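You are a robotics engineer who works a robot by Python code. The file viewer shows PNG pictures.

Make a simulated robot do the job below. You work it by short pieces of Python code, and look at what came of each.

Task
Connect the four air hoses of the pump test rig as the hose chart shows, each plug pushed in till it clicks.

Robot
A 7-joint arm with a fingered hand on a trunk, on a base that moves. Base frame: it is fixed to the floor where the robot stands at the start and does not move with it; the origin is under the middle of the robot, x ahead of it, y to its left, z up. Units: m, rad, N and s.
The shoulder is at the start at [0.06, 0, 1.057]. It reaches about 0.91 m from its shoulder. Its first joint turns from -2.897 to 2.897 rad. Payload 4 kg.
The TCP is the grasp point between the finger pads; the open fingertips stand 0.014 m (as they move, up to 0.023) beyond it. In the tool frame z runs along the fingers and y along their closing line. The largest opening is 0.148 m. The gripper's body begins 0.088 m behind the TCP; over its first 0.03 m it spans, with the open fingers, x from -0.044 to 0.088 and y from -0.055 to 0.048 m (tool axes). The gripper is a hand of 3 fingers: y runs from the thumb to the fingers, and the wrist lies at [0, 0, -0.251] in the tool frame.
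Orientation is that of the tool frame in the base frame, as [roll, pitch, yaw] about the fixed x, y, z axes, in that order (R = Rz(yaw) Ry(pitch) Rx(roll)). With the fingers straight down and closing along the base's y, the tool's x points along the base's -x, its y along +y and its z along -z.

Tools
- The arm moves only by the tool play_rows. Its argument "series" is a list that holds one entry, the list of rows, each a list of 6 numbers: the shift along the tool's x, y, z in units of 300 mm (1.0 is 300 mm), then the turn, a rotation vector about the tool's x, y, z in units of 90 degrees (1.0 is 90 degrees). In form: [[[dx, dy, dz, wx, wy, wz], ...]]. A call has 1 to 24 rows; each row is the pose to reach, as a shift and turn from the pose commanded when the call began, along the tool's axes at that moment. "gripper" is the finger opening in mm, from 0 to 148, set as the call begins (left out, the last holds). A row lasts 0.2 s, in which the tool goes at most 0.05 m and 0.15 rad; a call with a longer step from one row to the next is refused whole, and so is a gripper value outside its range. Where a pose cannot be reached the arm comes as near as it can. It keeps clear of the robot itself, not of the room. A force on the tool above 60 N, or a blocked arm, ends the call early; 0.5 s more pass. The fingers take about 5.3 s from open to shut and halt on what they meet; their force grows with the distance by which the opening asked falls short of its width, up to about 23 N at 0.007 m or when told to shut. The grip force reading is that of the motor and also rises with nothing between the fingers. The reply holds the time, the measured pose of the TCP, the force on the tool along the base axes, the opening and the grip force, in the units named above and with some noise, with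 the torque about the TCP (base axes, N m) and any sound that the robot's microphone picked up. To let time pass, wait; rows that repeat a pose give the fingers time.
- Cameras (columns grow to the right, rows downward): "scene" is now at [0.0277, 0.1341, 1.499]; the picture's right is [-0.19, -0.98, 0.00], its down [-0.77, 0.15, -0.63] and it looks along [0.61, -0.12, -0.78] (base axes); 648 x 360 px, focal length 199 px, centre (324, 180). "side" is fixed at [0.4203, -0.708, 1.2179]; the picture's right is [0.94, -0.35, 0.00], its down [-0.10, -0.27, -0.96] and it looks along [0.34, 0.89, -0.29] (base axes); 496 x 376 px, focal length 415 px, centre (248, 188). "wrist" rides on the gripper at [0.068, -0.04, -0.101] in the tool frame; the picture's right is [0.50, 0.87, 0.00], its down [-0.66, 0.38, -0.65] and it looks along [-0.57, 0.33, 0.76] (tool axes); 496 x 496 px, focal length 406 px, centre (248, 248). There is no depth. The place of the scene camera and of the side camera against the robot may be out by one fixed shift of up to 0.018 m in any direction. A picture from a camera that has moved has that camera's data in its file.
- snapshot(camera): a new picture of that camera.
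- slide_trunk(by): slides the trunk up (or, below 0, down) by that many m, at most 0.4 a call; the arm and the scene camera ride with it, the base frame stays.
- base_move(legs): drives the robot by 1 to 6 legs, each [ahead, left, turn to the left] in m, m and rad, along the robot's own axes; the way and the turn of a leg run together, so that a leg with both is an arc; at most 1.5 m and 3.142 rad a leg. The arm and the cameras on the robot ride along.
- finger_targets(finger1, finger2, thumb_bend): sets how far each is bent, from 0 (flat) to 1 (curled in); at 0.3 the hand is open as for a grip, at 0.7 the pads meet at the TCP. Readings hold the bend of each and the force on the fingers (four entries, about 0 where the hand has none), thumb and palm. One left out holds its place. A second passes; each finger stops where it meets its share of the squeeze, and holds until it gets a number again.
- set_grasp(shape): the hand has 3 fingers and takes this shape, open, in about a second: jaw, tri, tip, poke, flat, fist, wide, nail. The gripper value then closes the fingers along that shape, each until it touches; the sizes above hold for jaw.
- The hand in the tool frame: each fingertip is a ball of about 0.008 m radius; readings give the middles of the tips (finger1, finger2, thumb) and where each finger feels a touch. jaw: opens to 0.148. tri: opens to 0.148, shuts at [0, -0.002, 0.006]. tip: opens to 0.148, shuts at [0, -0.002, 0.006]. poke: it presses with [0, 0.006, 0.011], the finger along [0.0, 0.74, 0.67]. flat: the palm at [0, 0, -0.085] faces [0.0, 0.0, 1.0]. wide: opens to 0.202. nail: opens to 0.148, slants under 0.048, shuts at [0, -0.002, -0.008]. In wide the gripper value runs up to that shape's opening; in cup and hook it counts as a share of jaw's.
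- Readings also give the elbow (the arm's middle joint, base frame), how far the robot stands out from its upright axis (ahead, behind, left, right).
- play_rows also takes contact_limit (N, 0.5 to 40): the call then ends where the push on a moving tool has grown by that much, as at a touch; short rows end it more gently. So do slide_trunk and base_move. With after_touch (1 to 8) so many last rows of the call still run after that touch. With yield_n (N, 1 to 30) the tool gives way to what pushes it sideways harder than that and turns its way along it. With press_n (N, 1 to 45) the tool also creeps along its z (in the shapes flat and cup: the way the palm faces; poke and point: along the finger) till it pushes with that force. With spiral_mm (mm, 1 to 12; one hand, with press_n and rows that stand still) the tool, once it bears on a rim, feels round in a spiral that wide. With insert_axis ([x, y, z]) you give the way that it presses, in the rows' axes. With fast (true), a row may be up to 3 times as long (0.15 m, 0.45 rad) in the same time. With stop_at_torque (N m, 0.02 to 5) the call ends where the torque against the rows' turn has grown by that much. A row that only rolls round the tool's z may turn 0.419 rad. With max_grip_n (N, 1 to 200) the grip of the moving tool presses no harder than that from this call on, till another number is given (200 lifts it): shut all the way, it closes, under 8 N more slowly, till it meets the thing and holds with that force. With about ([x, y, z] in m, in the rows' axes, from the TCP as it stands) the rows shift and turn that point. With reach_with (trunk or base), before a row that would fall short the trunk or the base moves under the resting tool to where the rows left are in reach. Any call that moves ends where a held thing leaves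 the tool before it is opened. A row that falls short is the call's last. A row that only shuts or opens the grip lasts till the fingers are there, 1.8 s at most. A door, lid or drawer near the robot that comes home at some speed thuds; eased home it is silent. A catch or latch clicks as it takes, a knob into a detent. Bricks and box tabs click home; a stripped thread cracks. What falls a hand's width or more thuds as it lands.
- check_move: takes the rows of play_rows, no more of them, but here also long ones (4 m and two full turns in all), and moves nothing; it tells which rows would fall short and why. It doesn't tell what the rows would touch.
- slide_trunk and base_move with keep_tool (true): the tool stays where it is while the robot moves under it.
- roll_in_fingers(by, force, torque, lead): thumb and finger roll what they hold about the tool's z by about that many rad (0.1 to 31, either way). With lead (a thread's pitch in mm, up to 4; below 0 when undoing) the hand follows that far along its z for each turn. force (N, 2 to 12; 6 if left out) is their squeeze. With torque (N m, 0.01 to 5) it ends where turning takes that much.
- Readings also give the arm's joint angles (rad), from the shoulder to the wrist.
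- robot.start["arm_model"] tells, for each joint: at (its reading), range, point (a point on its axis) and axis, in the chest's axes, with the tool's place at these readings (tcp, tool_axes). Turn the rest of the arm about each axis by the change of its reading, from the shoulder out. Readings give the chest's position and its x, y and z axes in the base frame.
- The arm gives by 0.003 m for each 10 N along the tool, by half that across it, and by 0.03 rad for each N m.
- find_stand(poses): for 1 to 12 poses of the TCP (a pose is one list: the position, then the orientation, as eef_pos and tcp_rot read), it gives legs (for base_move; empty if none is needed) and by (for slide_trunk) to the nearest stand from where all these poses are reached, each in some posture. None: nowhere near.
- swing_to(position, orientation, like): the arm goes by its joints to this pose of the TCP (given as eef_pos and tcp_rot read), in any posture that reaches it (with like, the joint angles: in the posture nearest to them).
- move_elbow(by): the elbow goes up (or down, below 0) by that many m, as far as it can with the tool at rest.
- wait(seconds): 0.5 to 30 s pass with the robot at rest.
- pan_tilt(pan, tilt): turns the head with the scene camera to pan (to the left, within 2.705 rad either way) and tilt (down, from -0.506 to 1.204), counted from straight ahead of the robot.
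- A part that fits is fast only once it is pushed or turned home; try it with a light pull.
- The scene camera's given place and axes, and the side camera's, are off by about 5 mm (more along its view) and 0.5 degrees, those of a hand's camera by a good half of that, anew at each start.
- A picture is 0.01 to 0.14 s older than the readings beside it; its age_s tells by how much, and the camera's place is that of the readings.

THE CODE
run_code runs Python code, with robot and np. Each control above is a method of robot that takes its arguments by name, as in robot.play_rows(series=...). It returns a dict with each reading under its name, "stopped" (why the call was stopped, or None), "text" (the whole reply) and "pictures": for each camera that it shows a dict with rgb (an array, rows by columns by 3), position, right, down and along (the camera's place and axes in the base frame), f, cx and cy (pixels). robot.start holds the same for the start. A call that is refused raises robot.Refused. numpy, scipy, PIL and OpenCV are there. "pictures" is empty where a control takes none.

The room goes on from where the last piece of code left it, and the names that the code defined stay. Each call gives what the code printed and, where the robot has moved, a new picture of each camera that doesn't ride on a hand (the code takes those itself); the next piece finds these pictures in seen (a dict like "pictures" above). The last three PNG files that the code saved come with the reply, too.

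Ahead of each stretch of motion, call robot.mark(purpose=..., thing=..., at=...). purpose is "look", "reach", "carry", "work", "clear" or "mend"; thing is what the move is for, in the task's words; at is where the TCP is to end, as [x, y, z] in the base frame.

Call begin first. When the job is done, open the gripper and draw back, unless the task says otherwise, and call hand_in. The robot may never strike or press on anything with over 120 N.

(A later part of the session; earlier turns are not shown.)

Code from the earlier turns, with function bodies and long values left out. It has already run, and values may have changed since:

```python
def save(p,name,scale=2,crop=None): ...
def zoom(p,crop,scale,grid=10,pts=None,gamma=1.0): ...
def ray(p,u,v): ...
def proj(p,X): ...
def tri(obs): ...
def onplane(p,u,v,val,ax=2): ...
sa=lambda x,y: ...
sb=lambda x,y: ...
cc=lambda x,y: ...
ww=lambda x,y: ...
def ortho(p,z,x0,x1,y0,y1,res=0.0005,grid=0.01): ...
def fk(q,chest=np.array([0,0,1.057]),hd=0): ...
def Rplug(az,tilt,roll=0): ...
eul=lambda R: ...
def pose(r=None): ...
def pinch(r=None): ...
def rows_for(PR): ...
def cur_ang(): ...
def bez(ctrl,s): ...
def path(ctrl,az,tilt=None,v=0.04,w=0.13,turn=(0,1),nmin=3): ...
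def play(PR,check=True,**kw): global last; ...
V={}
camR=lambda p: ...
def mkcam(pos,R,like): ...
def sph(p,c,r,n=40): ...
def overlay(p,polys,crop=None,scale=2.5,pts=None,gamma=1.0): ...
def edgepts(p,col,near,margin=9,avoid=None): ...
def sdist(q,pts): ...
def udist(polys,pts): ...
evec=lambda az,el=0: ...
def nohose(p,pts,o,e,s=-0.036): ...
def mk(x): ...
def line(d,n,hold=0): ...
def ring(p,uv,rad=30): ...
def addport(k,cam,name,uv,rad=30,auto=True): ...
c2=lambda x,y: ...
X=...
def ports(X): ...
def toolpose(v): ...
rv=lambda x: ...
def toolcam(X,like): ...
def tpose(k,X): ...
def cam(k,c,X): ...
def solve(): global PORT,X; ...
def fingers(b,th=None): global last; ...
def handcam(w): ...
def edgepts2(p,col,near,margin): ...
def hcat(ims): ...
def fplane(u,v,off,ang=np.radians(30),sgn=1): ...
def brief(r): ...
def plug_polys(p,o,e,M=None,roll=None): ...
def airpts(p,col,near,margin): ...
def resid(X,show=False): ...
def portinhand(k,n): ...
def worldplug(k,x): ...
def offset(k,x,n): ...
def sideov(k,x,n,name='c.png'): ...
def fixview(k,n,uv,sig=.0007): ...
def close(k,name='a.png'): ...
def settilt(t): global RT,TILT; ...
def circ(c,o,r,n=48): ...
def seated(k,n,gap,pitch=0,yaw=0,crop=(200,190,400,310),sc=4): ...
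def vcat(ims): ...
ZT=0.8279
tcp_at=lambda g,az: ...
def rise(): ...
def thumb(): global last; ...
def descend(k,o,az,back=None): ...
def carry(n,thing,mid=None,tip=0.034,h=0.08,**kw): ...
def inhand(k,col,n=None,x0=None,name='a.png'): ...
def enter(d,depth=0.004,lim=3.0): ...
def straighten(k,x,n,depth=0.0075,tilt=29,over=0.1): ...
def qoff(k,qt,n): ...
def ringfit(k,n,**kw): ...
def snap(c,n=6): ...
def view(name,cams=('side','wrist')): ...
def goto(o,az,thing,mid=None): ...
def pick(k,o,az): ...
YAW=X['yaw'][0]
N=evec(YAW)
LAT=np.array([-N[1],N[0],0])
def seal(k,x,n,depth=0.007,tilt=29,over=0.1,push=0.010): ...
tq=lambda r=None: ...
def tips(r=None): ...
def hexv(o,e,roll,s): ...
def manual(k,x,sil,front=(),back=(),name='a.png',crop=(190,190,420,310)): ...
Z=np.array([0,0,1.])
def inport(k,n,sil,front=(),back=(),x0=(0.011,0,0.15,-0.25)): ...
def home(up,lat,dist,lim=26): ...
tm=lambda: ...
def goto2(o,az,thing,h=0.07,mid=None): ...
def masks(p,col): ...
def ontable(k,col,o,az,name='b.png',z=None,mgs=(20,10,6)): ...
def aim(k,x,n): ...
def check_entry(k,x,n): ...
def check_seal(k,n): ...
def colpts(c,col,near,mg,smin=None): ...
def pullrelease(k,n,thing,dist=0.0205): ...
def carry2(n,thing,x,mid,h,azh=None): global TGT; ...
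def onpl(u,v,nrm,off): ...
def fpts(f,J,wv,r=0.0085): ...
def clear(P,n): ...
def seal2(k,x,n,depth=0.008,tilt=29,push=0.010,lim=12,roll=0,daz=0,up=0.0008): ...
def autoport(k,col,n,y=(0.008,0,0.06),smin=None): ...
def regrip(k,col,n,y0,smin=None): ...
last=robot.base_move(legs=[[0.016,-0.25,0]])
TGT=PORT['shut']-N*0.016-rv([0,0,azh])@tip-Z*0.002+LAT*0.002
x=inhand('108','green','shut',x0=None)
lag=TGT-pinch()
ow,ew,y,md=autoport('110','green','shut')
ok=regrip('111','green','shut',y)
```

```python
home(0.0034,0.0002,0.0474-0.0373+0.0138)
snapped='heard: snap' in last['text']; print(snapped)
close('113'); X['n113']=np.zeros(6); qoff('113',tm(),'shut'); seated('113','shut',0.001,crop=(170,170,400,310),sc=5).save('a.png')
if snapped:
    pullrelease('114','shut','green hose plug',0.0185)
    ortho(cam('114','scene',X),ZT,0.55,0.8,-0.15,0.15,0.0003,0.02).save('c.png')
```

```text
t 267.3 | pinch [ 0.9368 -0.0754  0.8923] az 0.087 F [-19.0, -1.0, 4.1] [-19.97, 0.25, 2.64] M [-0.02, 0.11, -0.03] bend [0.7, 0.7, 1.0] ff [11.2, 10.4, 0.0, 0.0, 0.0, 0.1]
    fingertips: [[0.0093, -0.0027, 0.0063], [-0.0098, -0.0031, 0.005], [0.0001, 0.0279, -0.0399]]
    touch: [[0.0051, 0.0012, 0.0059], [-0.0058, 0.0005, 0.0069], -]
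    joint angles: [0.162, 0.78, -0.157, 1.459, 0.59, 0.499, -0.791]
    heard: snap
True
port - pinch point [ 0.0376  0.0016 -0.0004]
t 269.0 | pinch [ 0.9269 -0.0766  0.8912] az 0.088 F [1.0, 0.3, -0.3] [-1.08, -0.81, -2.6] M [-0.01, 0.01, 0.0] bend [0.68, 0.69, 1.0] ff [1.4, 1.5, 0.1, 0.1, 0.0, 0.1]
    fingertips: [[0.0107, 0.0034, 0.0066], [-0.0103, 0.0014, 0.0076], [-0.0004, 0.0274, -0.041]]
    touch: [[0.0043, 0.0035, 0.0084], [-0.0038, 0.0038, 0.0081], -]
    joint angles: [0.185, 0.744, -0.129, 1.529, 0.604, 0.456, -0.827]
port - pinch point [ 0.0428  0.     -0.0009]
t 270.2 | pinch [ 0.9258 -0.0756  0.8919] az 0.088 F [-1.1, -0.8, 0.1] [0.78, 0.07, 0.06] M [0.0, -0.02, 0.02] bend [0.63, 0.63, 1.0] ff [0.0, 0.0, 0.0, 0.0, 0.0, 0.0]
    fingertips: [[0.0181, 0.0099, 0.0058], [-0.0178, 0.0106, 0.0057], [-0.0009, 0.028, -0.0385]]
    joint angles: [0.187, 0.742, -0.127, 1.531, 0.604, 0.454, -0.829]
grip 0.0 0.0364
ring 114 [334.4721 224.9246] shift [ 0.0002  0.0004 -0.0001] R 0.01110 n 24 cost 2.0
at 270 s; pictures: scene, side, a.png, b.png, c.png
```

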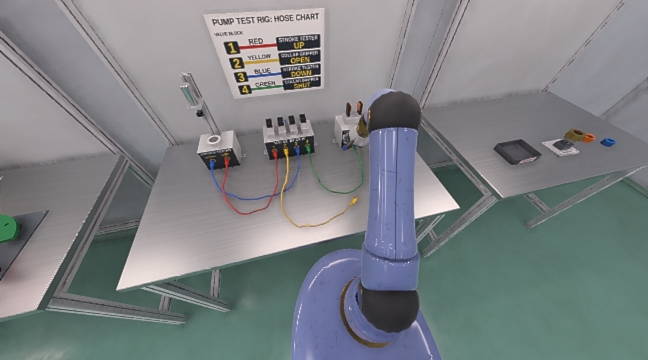

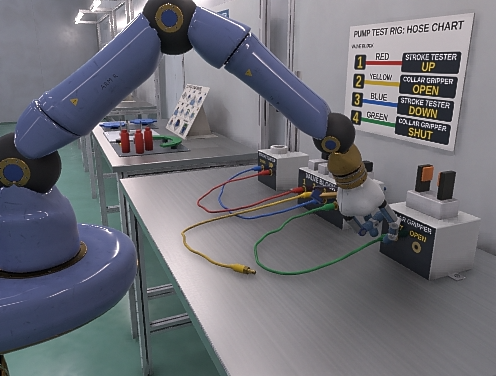

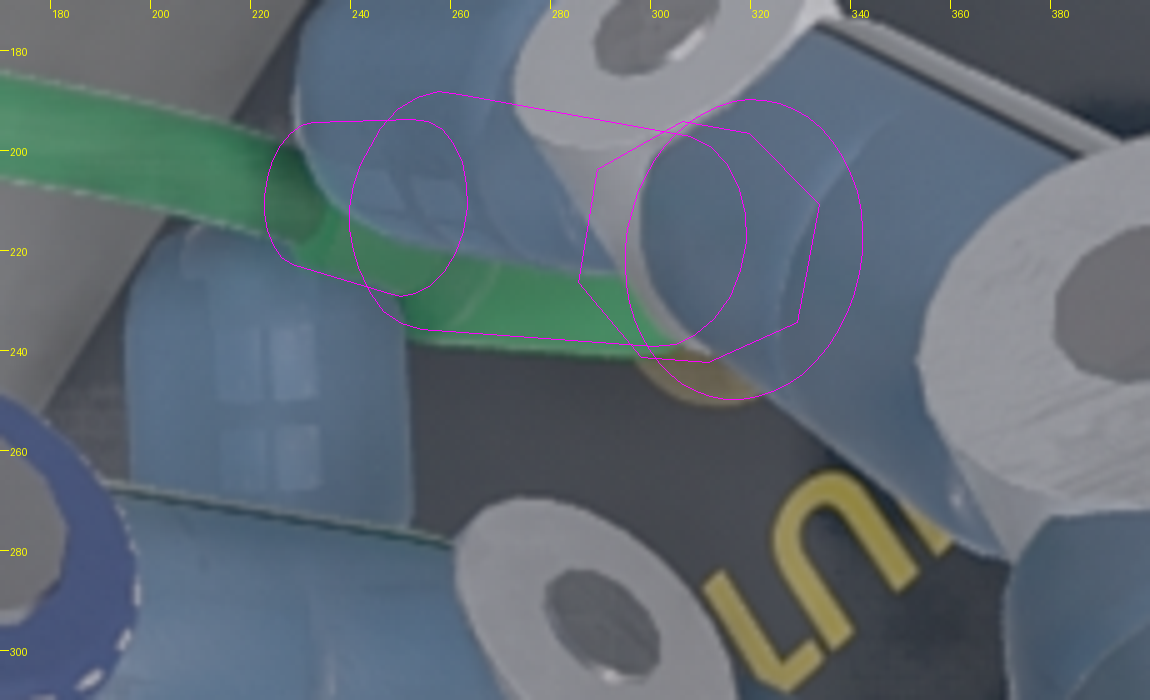

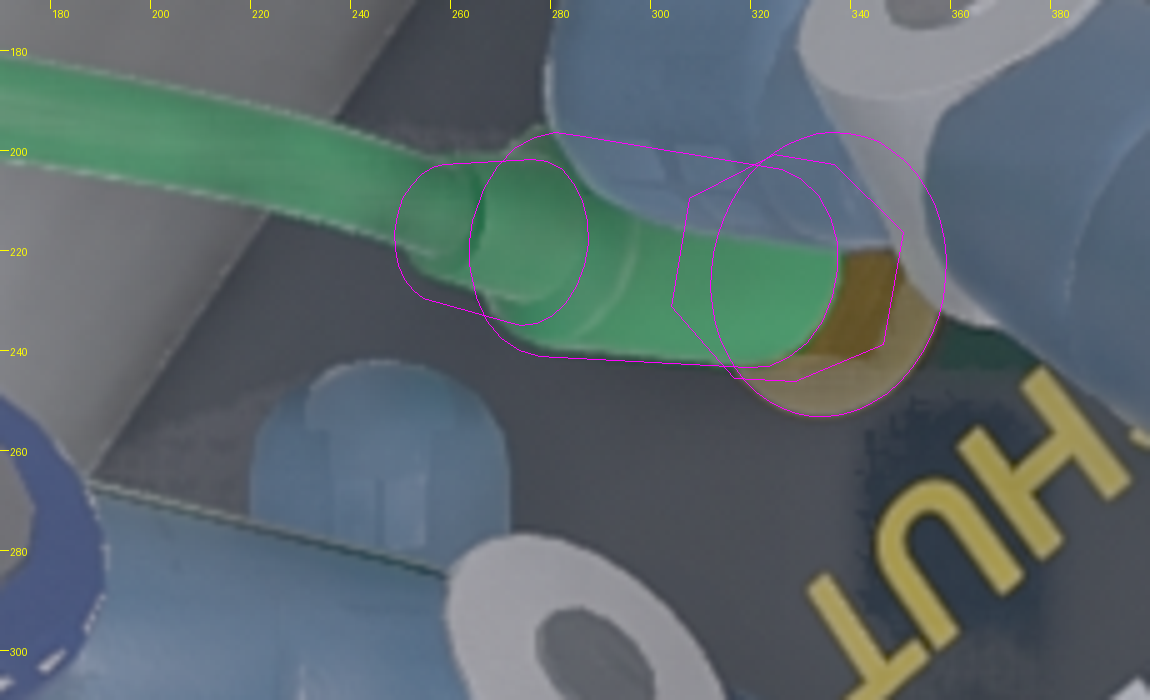

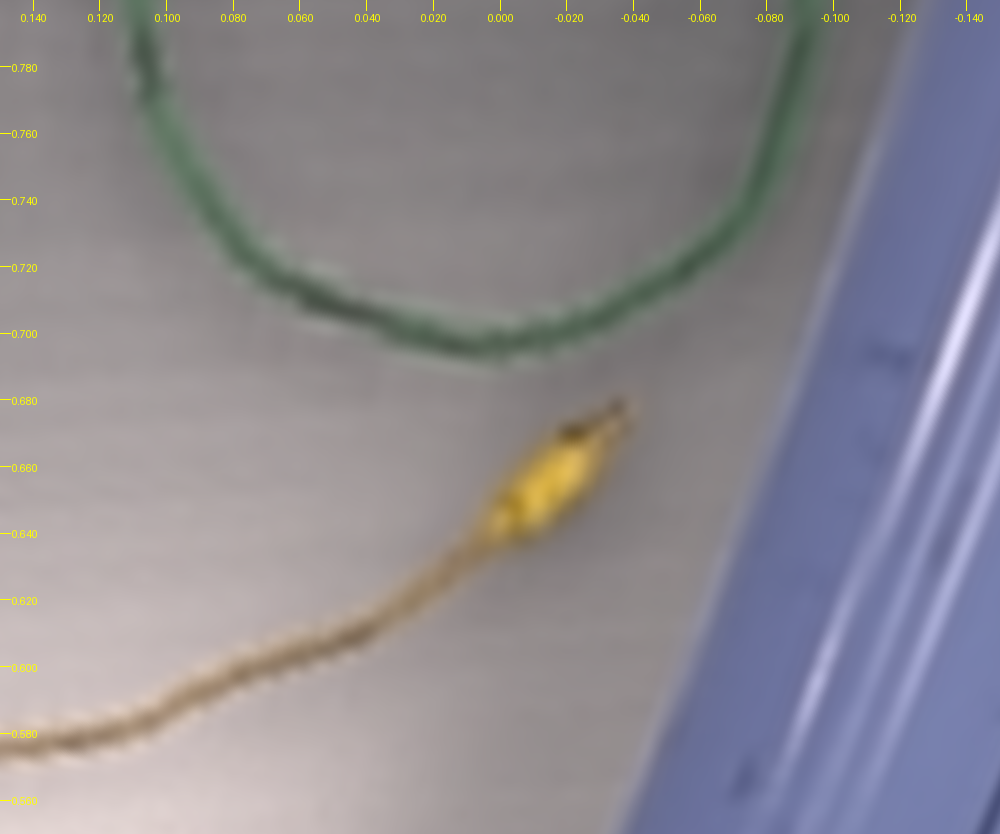

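```python
o,az=np.array([0.666,-0.027,ZT]),-0.83
goto2(o,az,'yellow hose, second plug',h=0.05)
view('115'); save(V['115']['wrist'],'a.png',2)
_m=masks
def masks(p,col):
    c,br,fg=_m(p,col)
    if col=='yellow':
        a=np.asarray(p['rgb'],np.float32); ch=a.max(2)-a.min(2); s=ch/np.maximum(a.max(2),1); c=c&(ch>60); br=br&(s>0.47)&(a[...,0]-a[...,1]>9)
    return c,br,fg
o,az=ontable('115','yellow',o,az)
```

```text
12 every row is in reach
fingertips at the last pose, as now bent (base frame): [[0.665, 0.0, 0.848], [0.639, -0.025, 0.848], [0.654, -0.015, 0.896]]
t 273.1 | pinch [ 0.6469 -0.0071  0.861 ] az -0.829 F [0.2, -0.6, -0.4]  M [-0.01, 0.02, 0.01] bend [0.63, 0.63, 0.52] ff [0.0, 0.0, 0.0, 0.1, 0.0, 0.1]
    fingertips: [[0.0251, 0.0138, -0.0081], [-0.024, 0.0144, -0.0083], [0.0002, -0.0279, -0.0088]]
    joint angles: [-0.785, 0.41, -0.862, 2.431, 0.333, 0.234, 0.518]
on table [ 0.6662 -0.024   0.8279] az -0.862 roll 2.16 rms 3.06 n 220
at 273 s; pictures: scene, side, a.png, b.png
```

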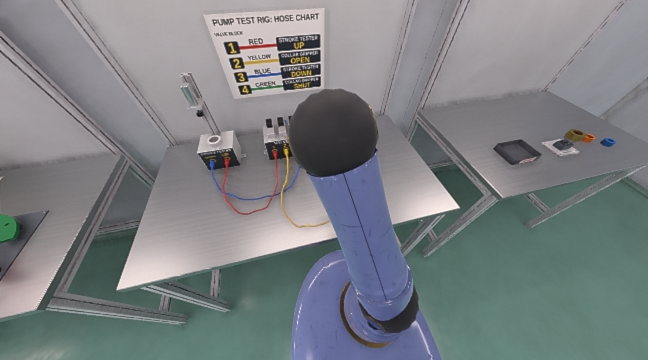

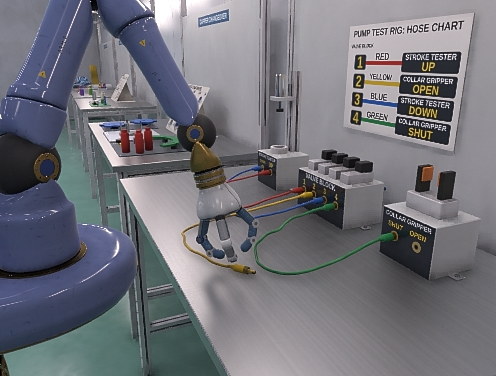

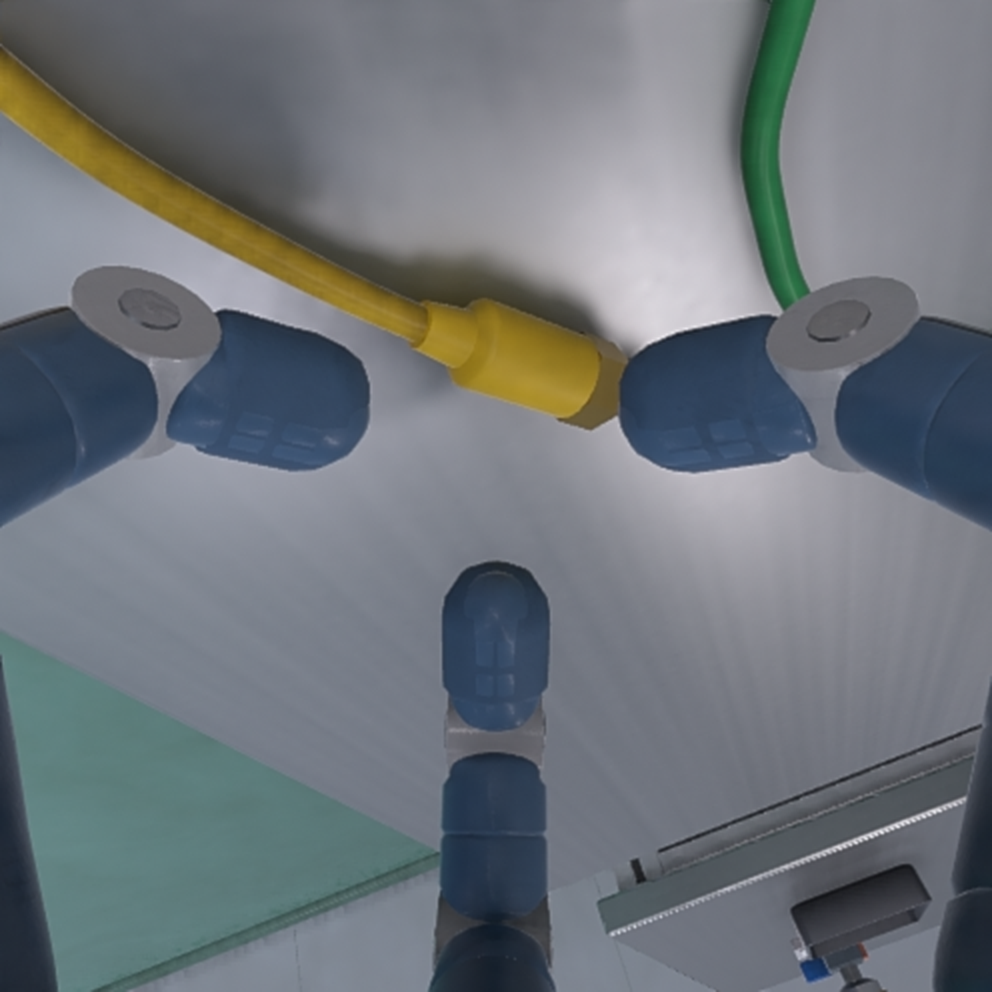

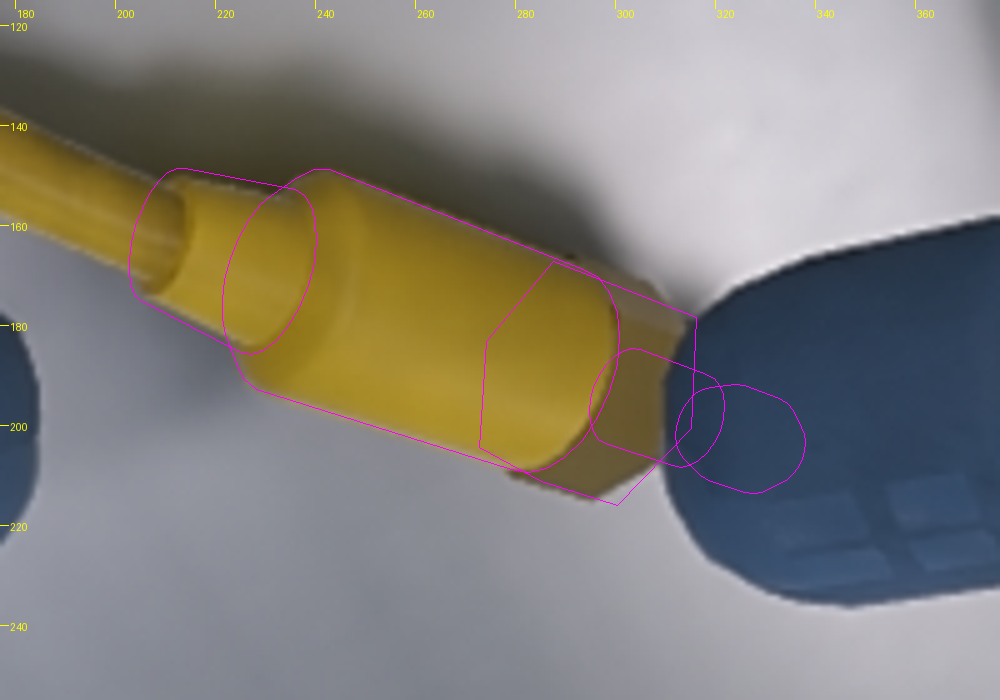

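```python
tx=robot.check_move(series=[rows_for(line(-Z*0.04,4))])['text']; print(tx); assert tx.startswith('every row is in reach')
BACK=0.026; ok=pick('115',o,az); print(ok,tips())
if ok and np.mean(last['finger forces'][:2])<6.4: fingers(1.0)
view('116'); zoom(V['116']['wrist'],(190,190,400,320),6,gamma=.7).save('a.png')
def airpts_y(p,col,near,margin,_a=airpts):
    if col!='yellow': return _a(p,col,near,margin)
    q=dict(p); a=np.array(p['rgb'],np.float32); ch=a.max(2)-a.min(2); m=(ch<58)&(a[...,0]>a[...,2]); m[:,285:]=False; a[m]=a[m].mean(1,keepdims=True); q['rgb']=a; return _a(q,col,near,margin)
airpts=airpts_y
x=inhand('116','yellow',None,x0=None,name='b.png')
```

```text
every row is in reach
fingertips at the last pose, as now bent (base frame): [[0.67, 0.005, 0.822], [0.634, -0.028, 0.822], [0.625, 0.017, 0.809]]
t 277.5 | pinch [ 0.6492 -0.0048  0.8282] az -0.861 F [0.0, -0.3, -0.3]  M [0.01, 0.05, 0.0] bend [0.63, 0.63, 1.0] ff [0.0, 0.0, 0.0, 0.0, 0.0, 0.1]
    fingertips: [[0.0251, 0.0138, -0.0081], [-0.024, 0.0144, -0.0083], [0.0001, 0.0277, -0.0382]]
    joint angles: [-0.644, 0.497, -0.686, 2.421, 0.421, 0.143, 0.506]
    a touch in row 11; it went on from row 14
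t 278.8 | pinch [ 0.6493 -0.0049  0.8282] az -0.861 F [-0.6, -0.1, 0.1] [0.04, -0.12, 0.54] M [0.0, -0.04, 0.03] bend [0.72, 0.74, 1.0] ff [7.5, 7.6, 0.1, 0.0, 0.0, 0.0]
    fingertips: [[0.0155, 0.0064, -0.012], [-0.0121, 0.004, -0.0138], [0.0007, 0.0276, -0.0409]]
    touch: [[0.0095, 0.0047, -0.0098], [-0.0046, 0.005, -0.0067], -]
    joint angles: [-0.642, 0.497, -0.686, 2.421, 0.421, 0.143, 0.506]
grip 7.7 0.0246
True [ 0.6479 -0.0006  0.832 ]
in hand: shoulder [ 0.0245 -0.0009 -0.0003] yaw,pitch,roll [-0.085   0.0036  0.0444] tips mid [-0.0042  0.0017  0.0038] tip [ 0.0414 -0.0023 -0.0002] cost 36.3 n 161
at 279 s; pictures: scene, side, a.png, b.png
```

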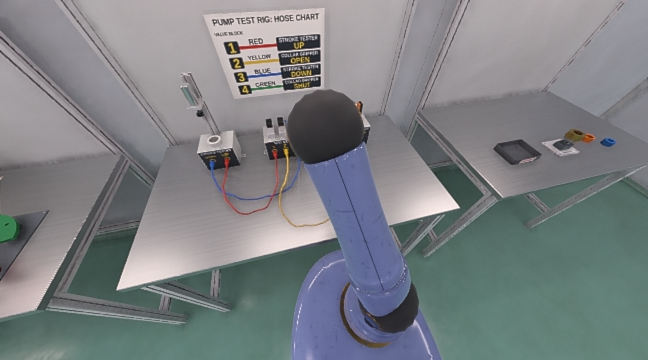

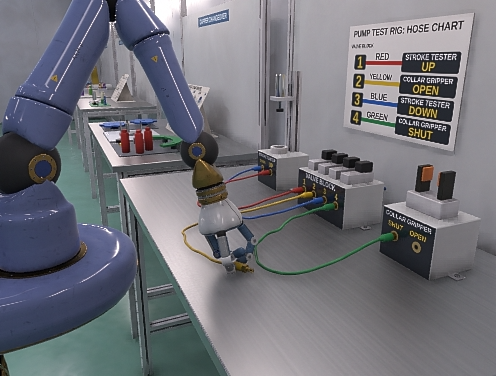

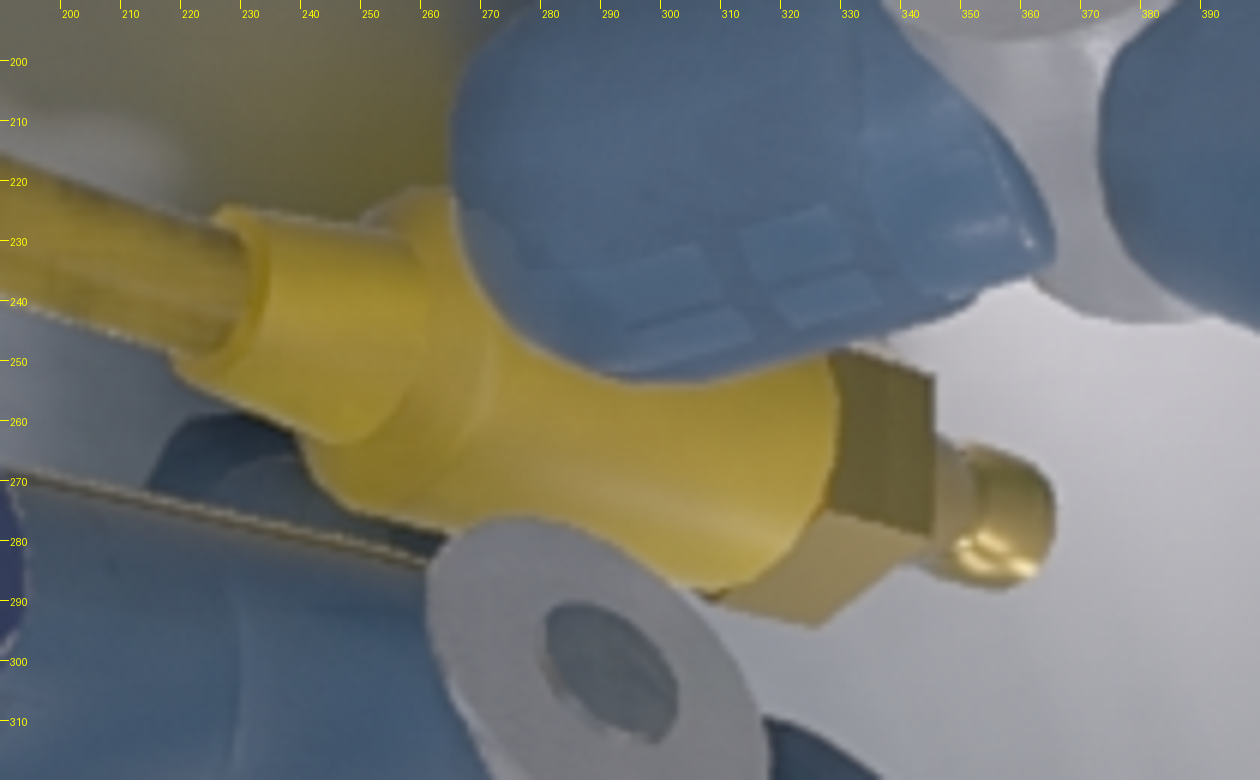

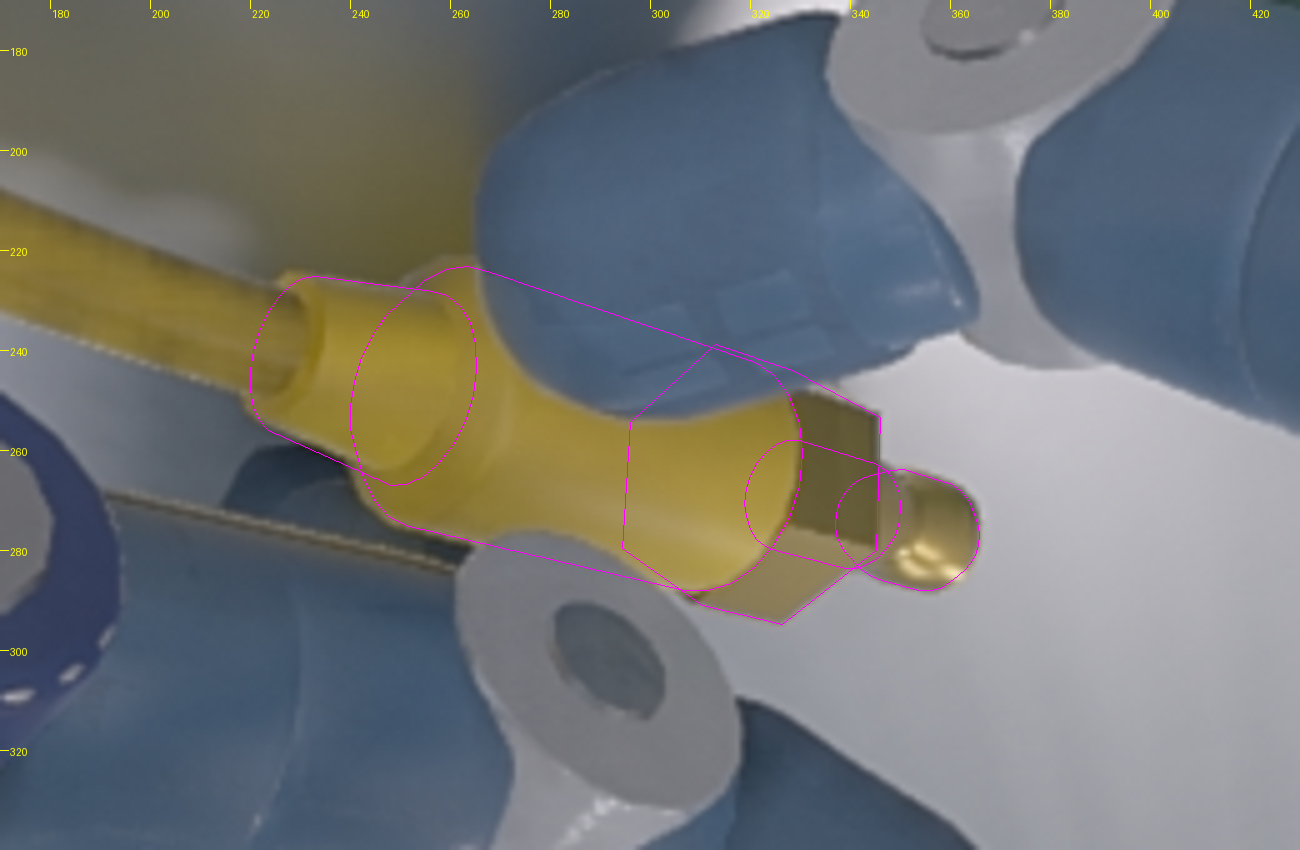

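```python
carry2('open','yellow hose plug to COLLAR GRIPPER OPEN',x,[np.array([0.75,-0.10,0.97])],0.12,YAW+0.10)
view('117'); x=inhand('117','yellow','open',x0=None); d=offset('117',x,'open'); sideov('117',x,'open')
```

```text
16 every row is in reach
fingertips at the last pose, as now bent (base frame): [[0.913, -0.124, 0.876], [0.915, -0.152, 0.878], [0.928, -0.137, 0.91]]
t 282.2 | pinch [ 0.9176 -0.138   0.8731] az 0.161 F [-0.8, -0.5, -0.3]  M [0.01, 0.0, -0.04] bend [0.72, 0.74, 1.0] ff [7.4, 7.6, 0.1, 0.0, 0.1, 0.0]
    fingertips: [[0.0155, 0.0064, -0.012], [-0.0109, 0.0035, -0.0145], [0.0007, 0.0276, -0.0409]]
    touch: [[0.0111, 0.0052, -0.0113], [-0.004, 0.0047, -0.0085], -]
    joint angles: [0.199, 0.902, -0.29, 1.243, 0.534, 0.803, -0.84]
ring 117 [388.0378 290.707 ] shift [ 0.0004  0.0002 -0.0002] R 0.01110 n 64 cost 4.5
in hand: shoulder [ 0.0247 -0.0004  0.0024] yaw,pitch,roll [-0.0919  0.0805  0.076 ] tips mid [-0.0045  0.0023  0.0041] tip [ 0.0416 -0.002   0.0038] cost 57.1 n 165
port - tip (ahead,left,up) [ 0.0164 -0.0006 -0.002 ] plug yaw,pitch [0.003 0.079]
at 282 s; pictures: scene, side, a.png, c.png
```

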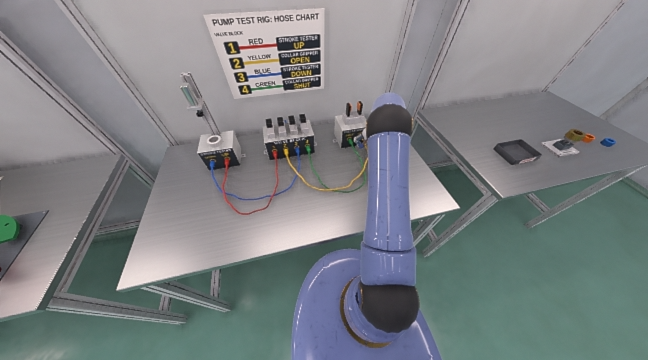

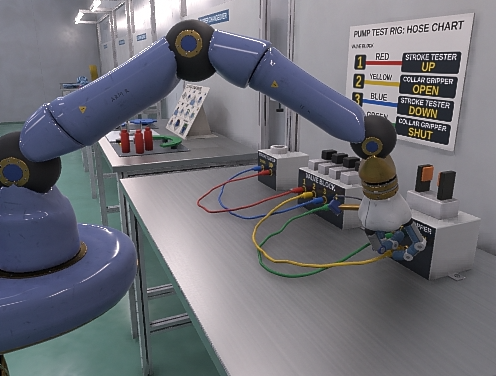

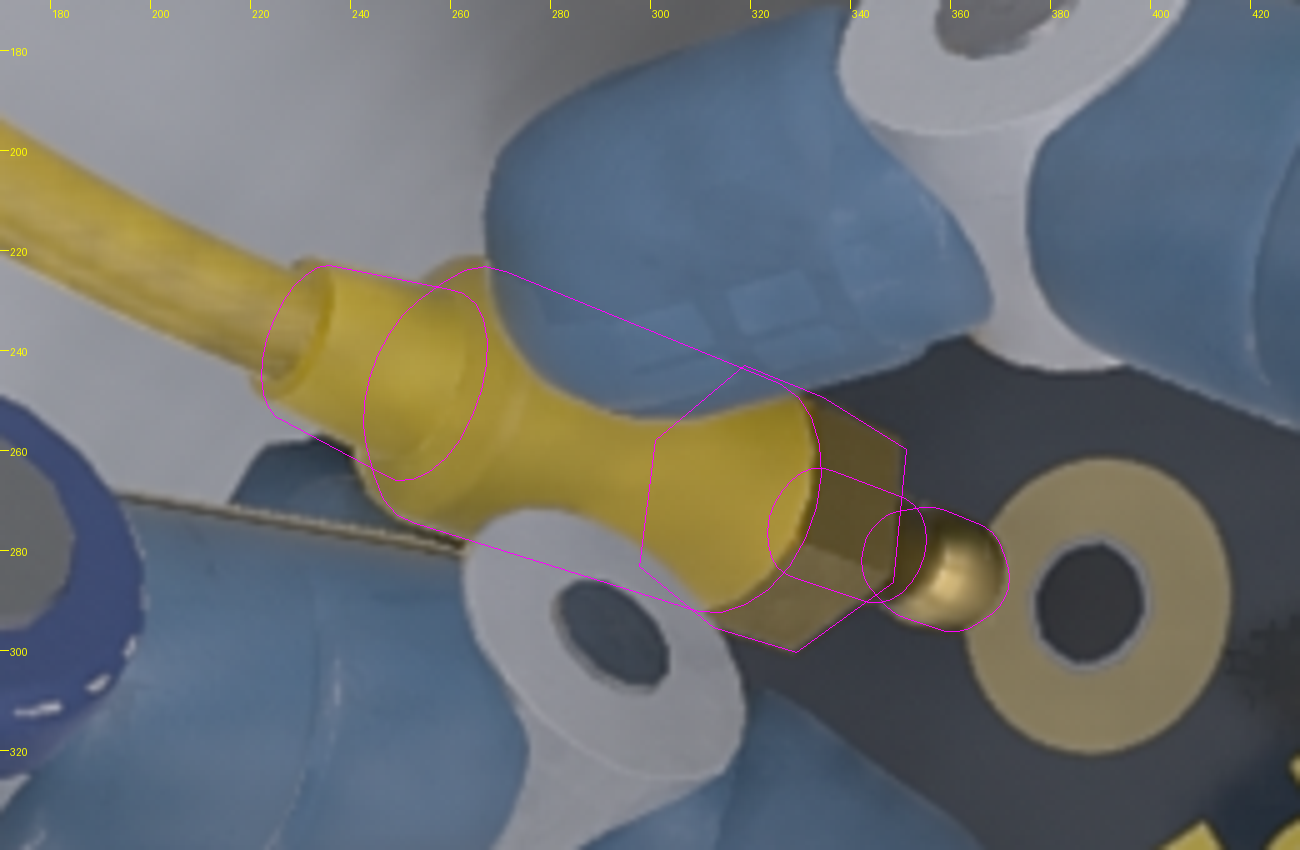

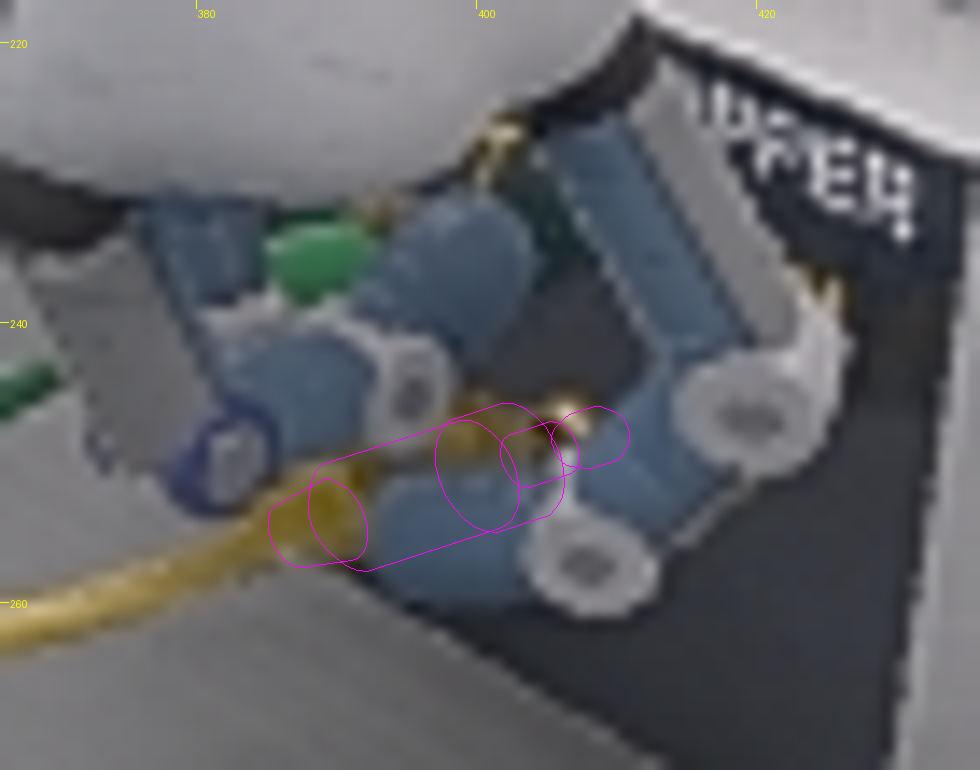

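```python
lag=TGT-pinch(); print('lag',lag)
robot.mark(purpose='work',thing='yellow hose plug into COLLAR GRIPPER OPEN',at=tcp_at(PORT['open']-N*0.028,YAW))
enter(aim('117',x,'open')-Z*np.clip(0.7*lag[2],-.0015,.0015)-LAT*0.4*(lag@LAT),0.005); check_entry('118',x,'open')
```

```text
lag [ 0.0009 -0.0002 -0.0012]
t 284.4 | pinch [ 0.9386 -0.1376  0.8718] az 0.161 F [-2.1, 0.1, -0.2]  M [-0.01, -0.01, -0.01] bend [0.72, 0.75, 1.0] ff [7.7, 7.9, 0.1, 0.1, 0.0, 0.0]
    fingertips: [[0.0171, 0.0052, -0.0132], [-0.0109, 0.0035, -0.0145], [0.0007, 0.0276, -0.0409]]
    touch: [[0.0102, 0.0048, -0.0109], [-0.0045, 0.0036, -0.0079], -]
    joint angles: [0.197, 0.967, -0.295, 1.121, 0.524, 0.852, -0.794]
    stopped in row 8: the force on the tool changed by as much as was asked; the commanded pose now lies on the row's line, as far along as the tool got
ring 118 [355.645  284.0072] shift [ 0.0004  0.0009 -0.    ] R 0.01110 n 55 cost 5.4
port - tip (ahead,left,up) [-0.0044 -0.0006 -0.0006] plug yaw,pitch [0.003 0.083]
at 284 s; pictures: scene, side, a.png, b.png
```

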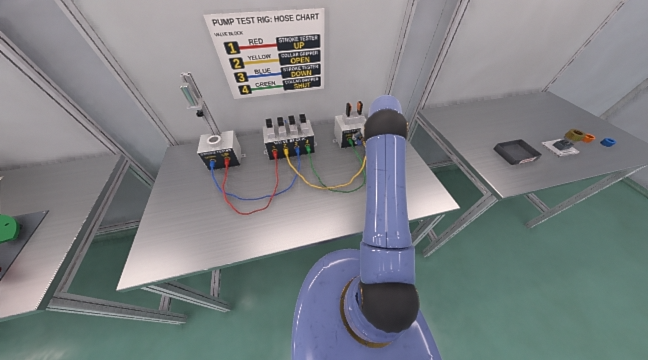

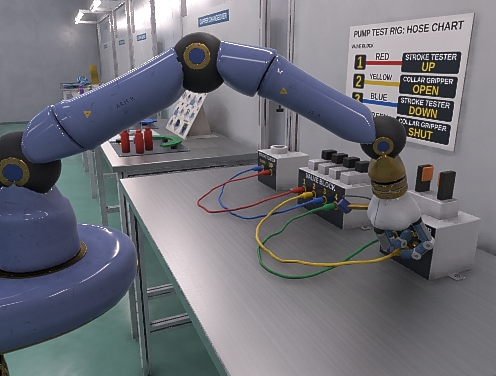

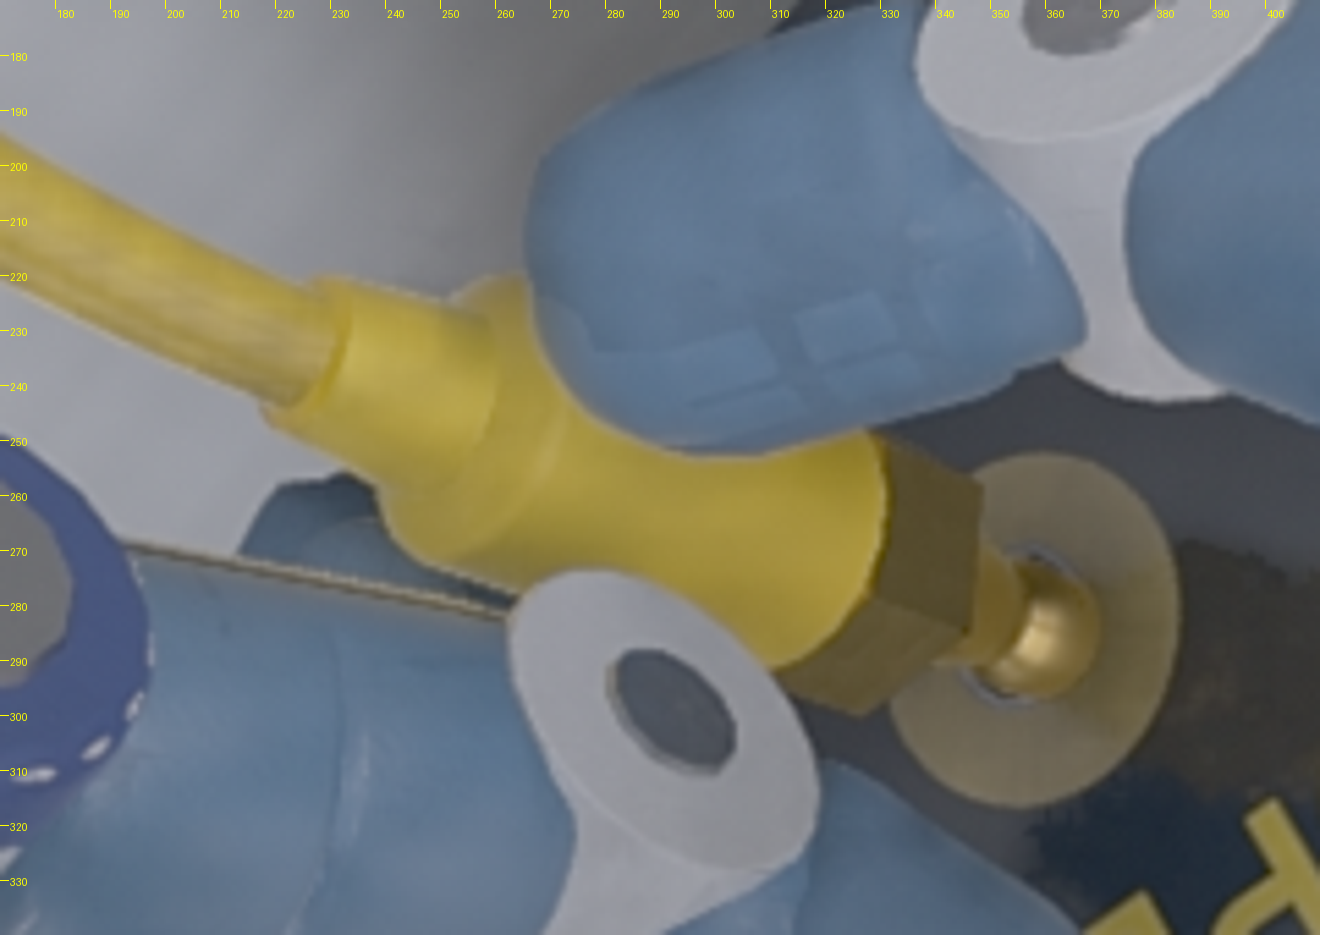

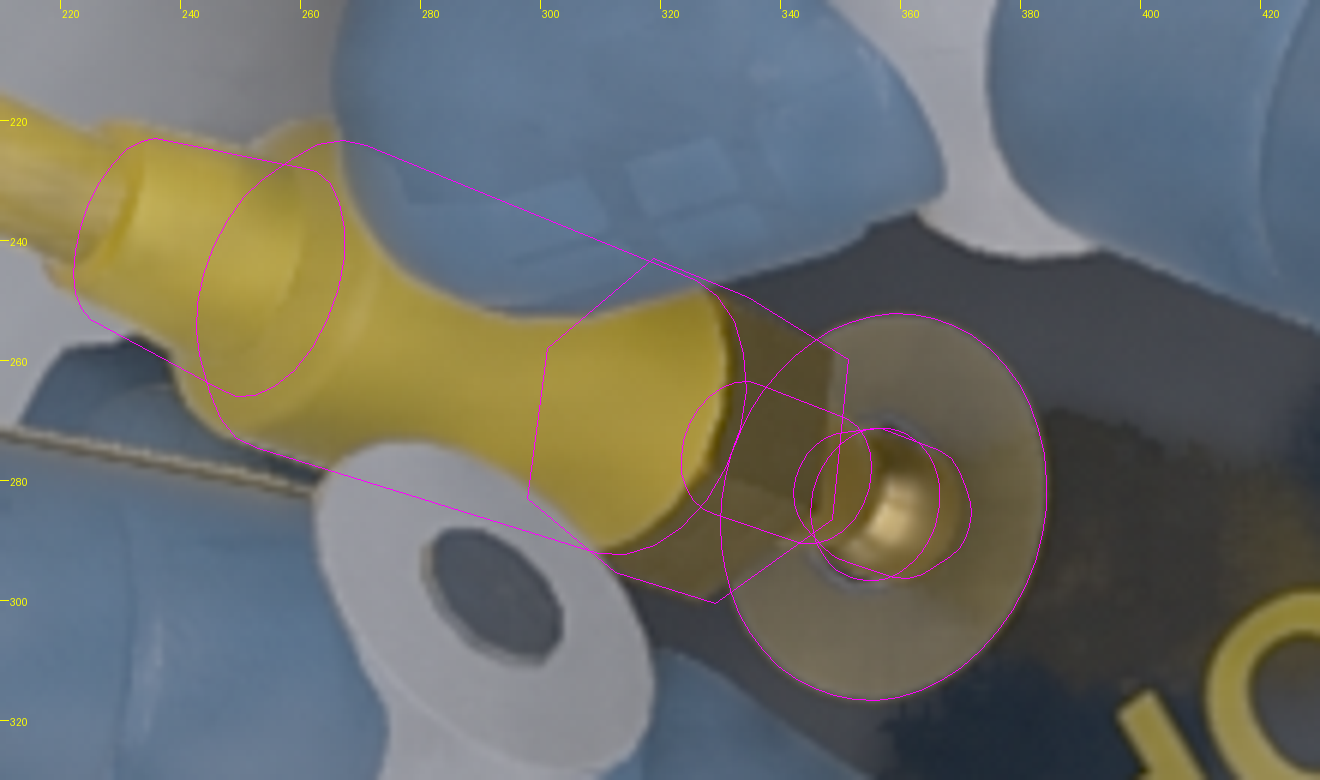

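```python
ringfit('118','open',free=True); ringfit('117','open',free=True); ringfit('118','open'); ringfit('117','open')
x2=manual('118',x,[(228,220),(250,224.5),(217.5,244.5),(234,255),(262,219.5),(240,266),(247,273),(262,277.5),(369.7,284),(366,293),(359,296.6),(367,276)],[(326.5,299.6),(346.5,284.5),(349,258.5)],[(311,292.5),(328.5,279)],name='c.png')
c=cam('118','wrist',X); ow,ew=worldplug('118',x2); T=ow+0.0168*ew; r=T-c['position']; hit=c['position']+r*((PORT['open']-c['position'])@N)/(r@N); d=PORT['open']-hit
print('offset on face',d@LAT,d[2],'along-ray error',hit-T)
assert -0.004<d@LAT<-0.001 and -0.004<d[2]<-0.001
PORT['open']=PORT['open']+0.7*(T-hit); p,R=pose(); dl=d*0.92
play([(p+dl*u+N*s,R) for u,s in ((.3,-.0013),(.85,-.0015),(1,0),(1,.002),(1,.0038),(1,.0038))],check=False,contact_limit=4); check_entry('119',x,'open')
```

```text
ring 118 [355.6335 284.0025] shift [0.0003 0.0009 0.0001] R 0.01112 n 55 cost 5.2
ring 117 [388.0203 290.7139] shift [ 0.0001  0.0004 -0.0001] R 0.01113 n 64 cost 4.4
ring 118 [355.645  284.0072] shift [ 0.0004  0.0009 -0.    ] R 0.01110 n 55 cost 5.4
ring 117 [388.0378 290.707 ] shift [ 0.0004  0.0002 -0.0002] R 0.01110 n 64 cost 4.5
x [ 0.0225  0.0004  0.0029 -0.0926  0.0965  0.05  ] sd [0.0004 0.0003 0.0003 0.0068 0.0084 0.0162] tip [ 0.0394 -0.0012  0.0046] cost 19.1 mid [-0.0053  0.0031  0.0044]
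offset on face -0.00208220430109759 -0.002481894343237534 along-ray error [-0.002   0.0008  0.0011]
t 285.9 | pinch [ 0.9426 -0.1383  0.8693] az 0.161 F [-1.9, -0.7, 0.7]  M [-0.01, -0.01, 0.04] bend [0.72, 0.75, 1.0] ff [7.7, 7.6, 0.0, 0.0, 0.0, 0.0]
    fingertips: [[0.0171, 0.0052, -0.0132], [-0.0109, 0.0035, -0.0145], [0.0007, 0.0276, -0.0409]]
    touch: [[0.0112, 0.0038, -0.0095], [-0.0038, 0.0039, -0.008], -]
    joint angles: [0.201, 0.984, -0.293, 1.094, 0.522, 0.862, -0.789]
ring 119 [356.3786 283.9897] shift [ 0.0012  0.     -0.0008] R 0.01110 n 55 cost 6.3
port - tip (ahead,left,up) [-0.0077  0.0013  0.0015] plug yaw,pitch [0.003 0.08 ]
at 286 s; pictures: scene, side, c.png, a.png, b.png
```

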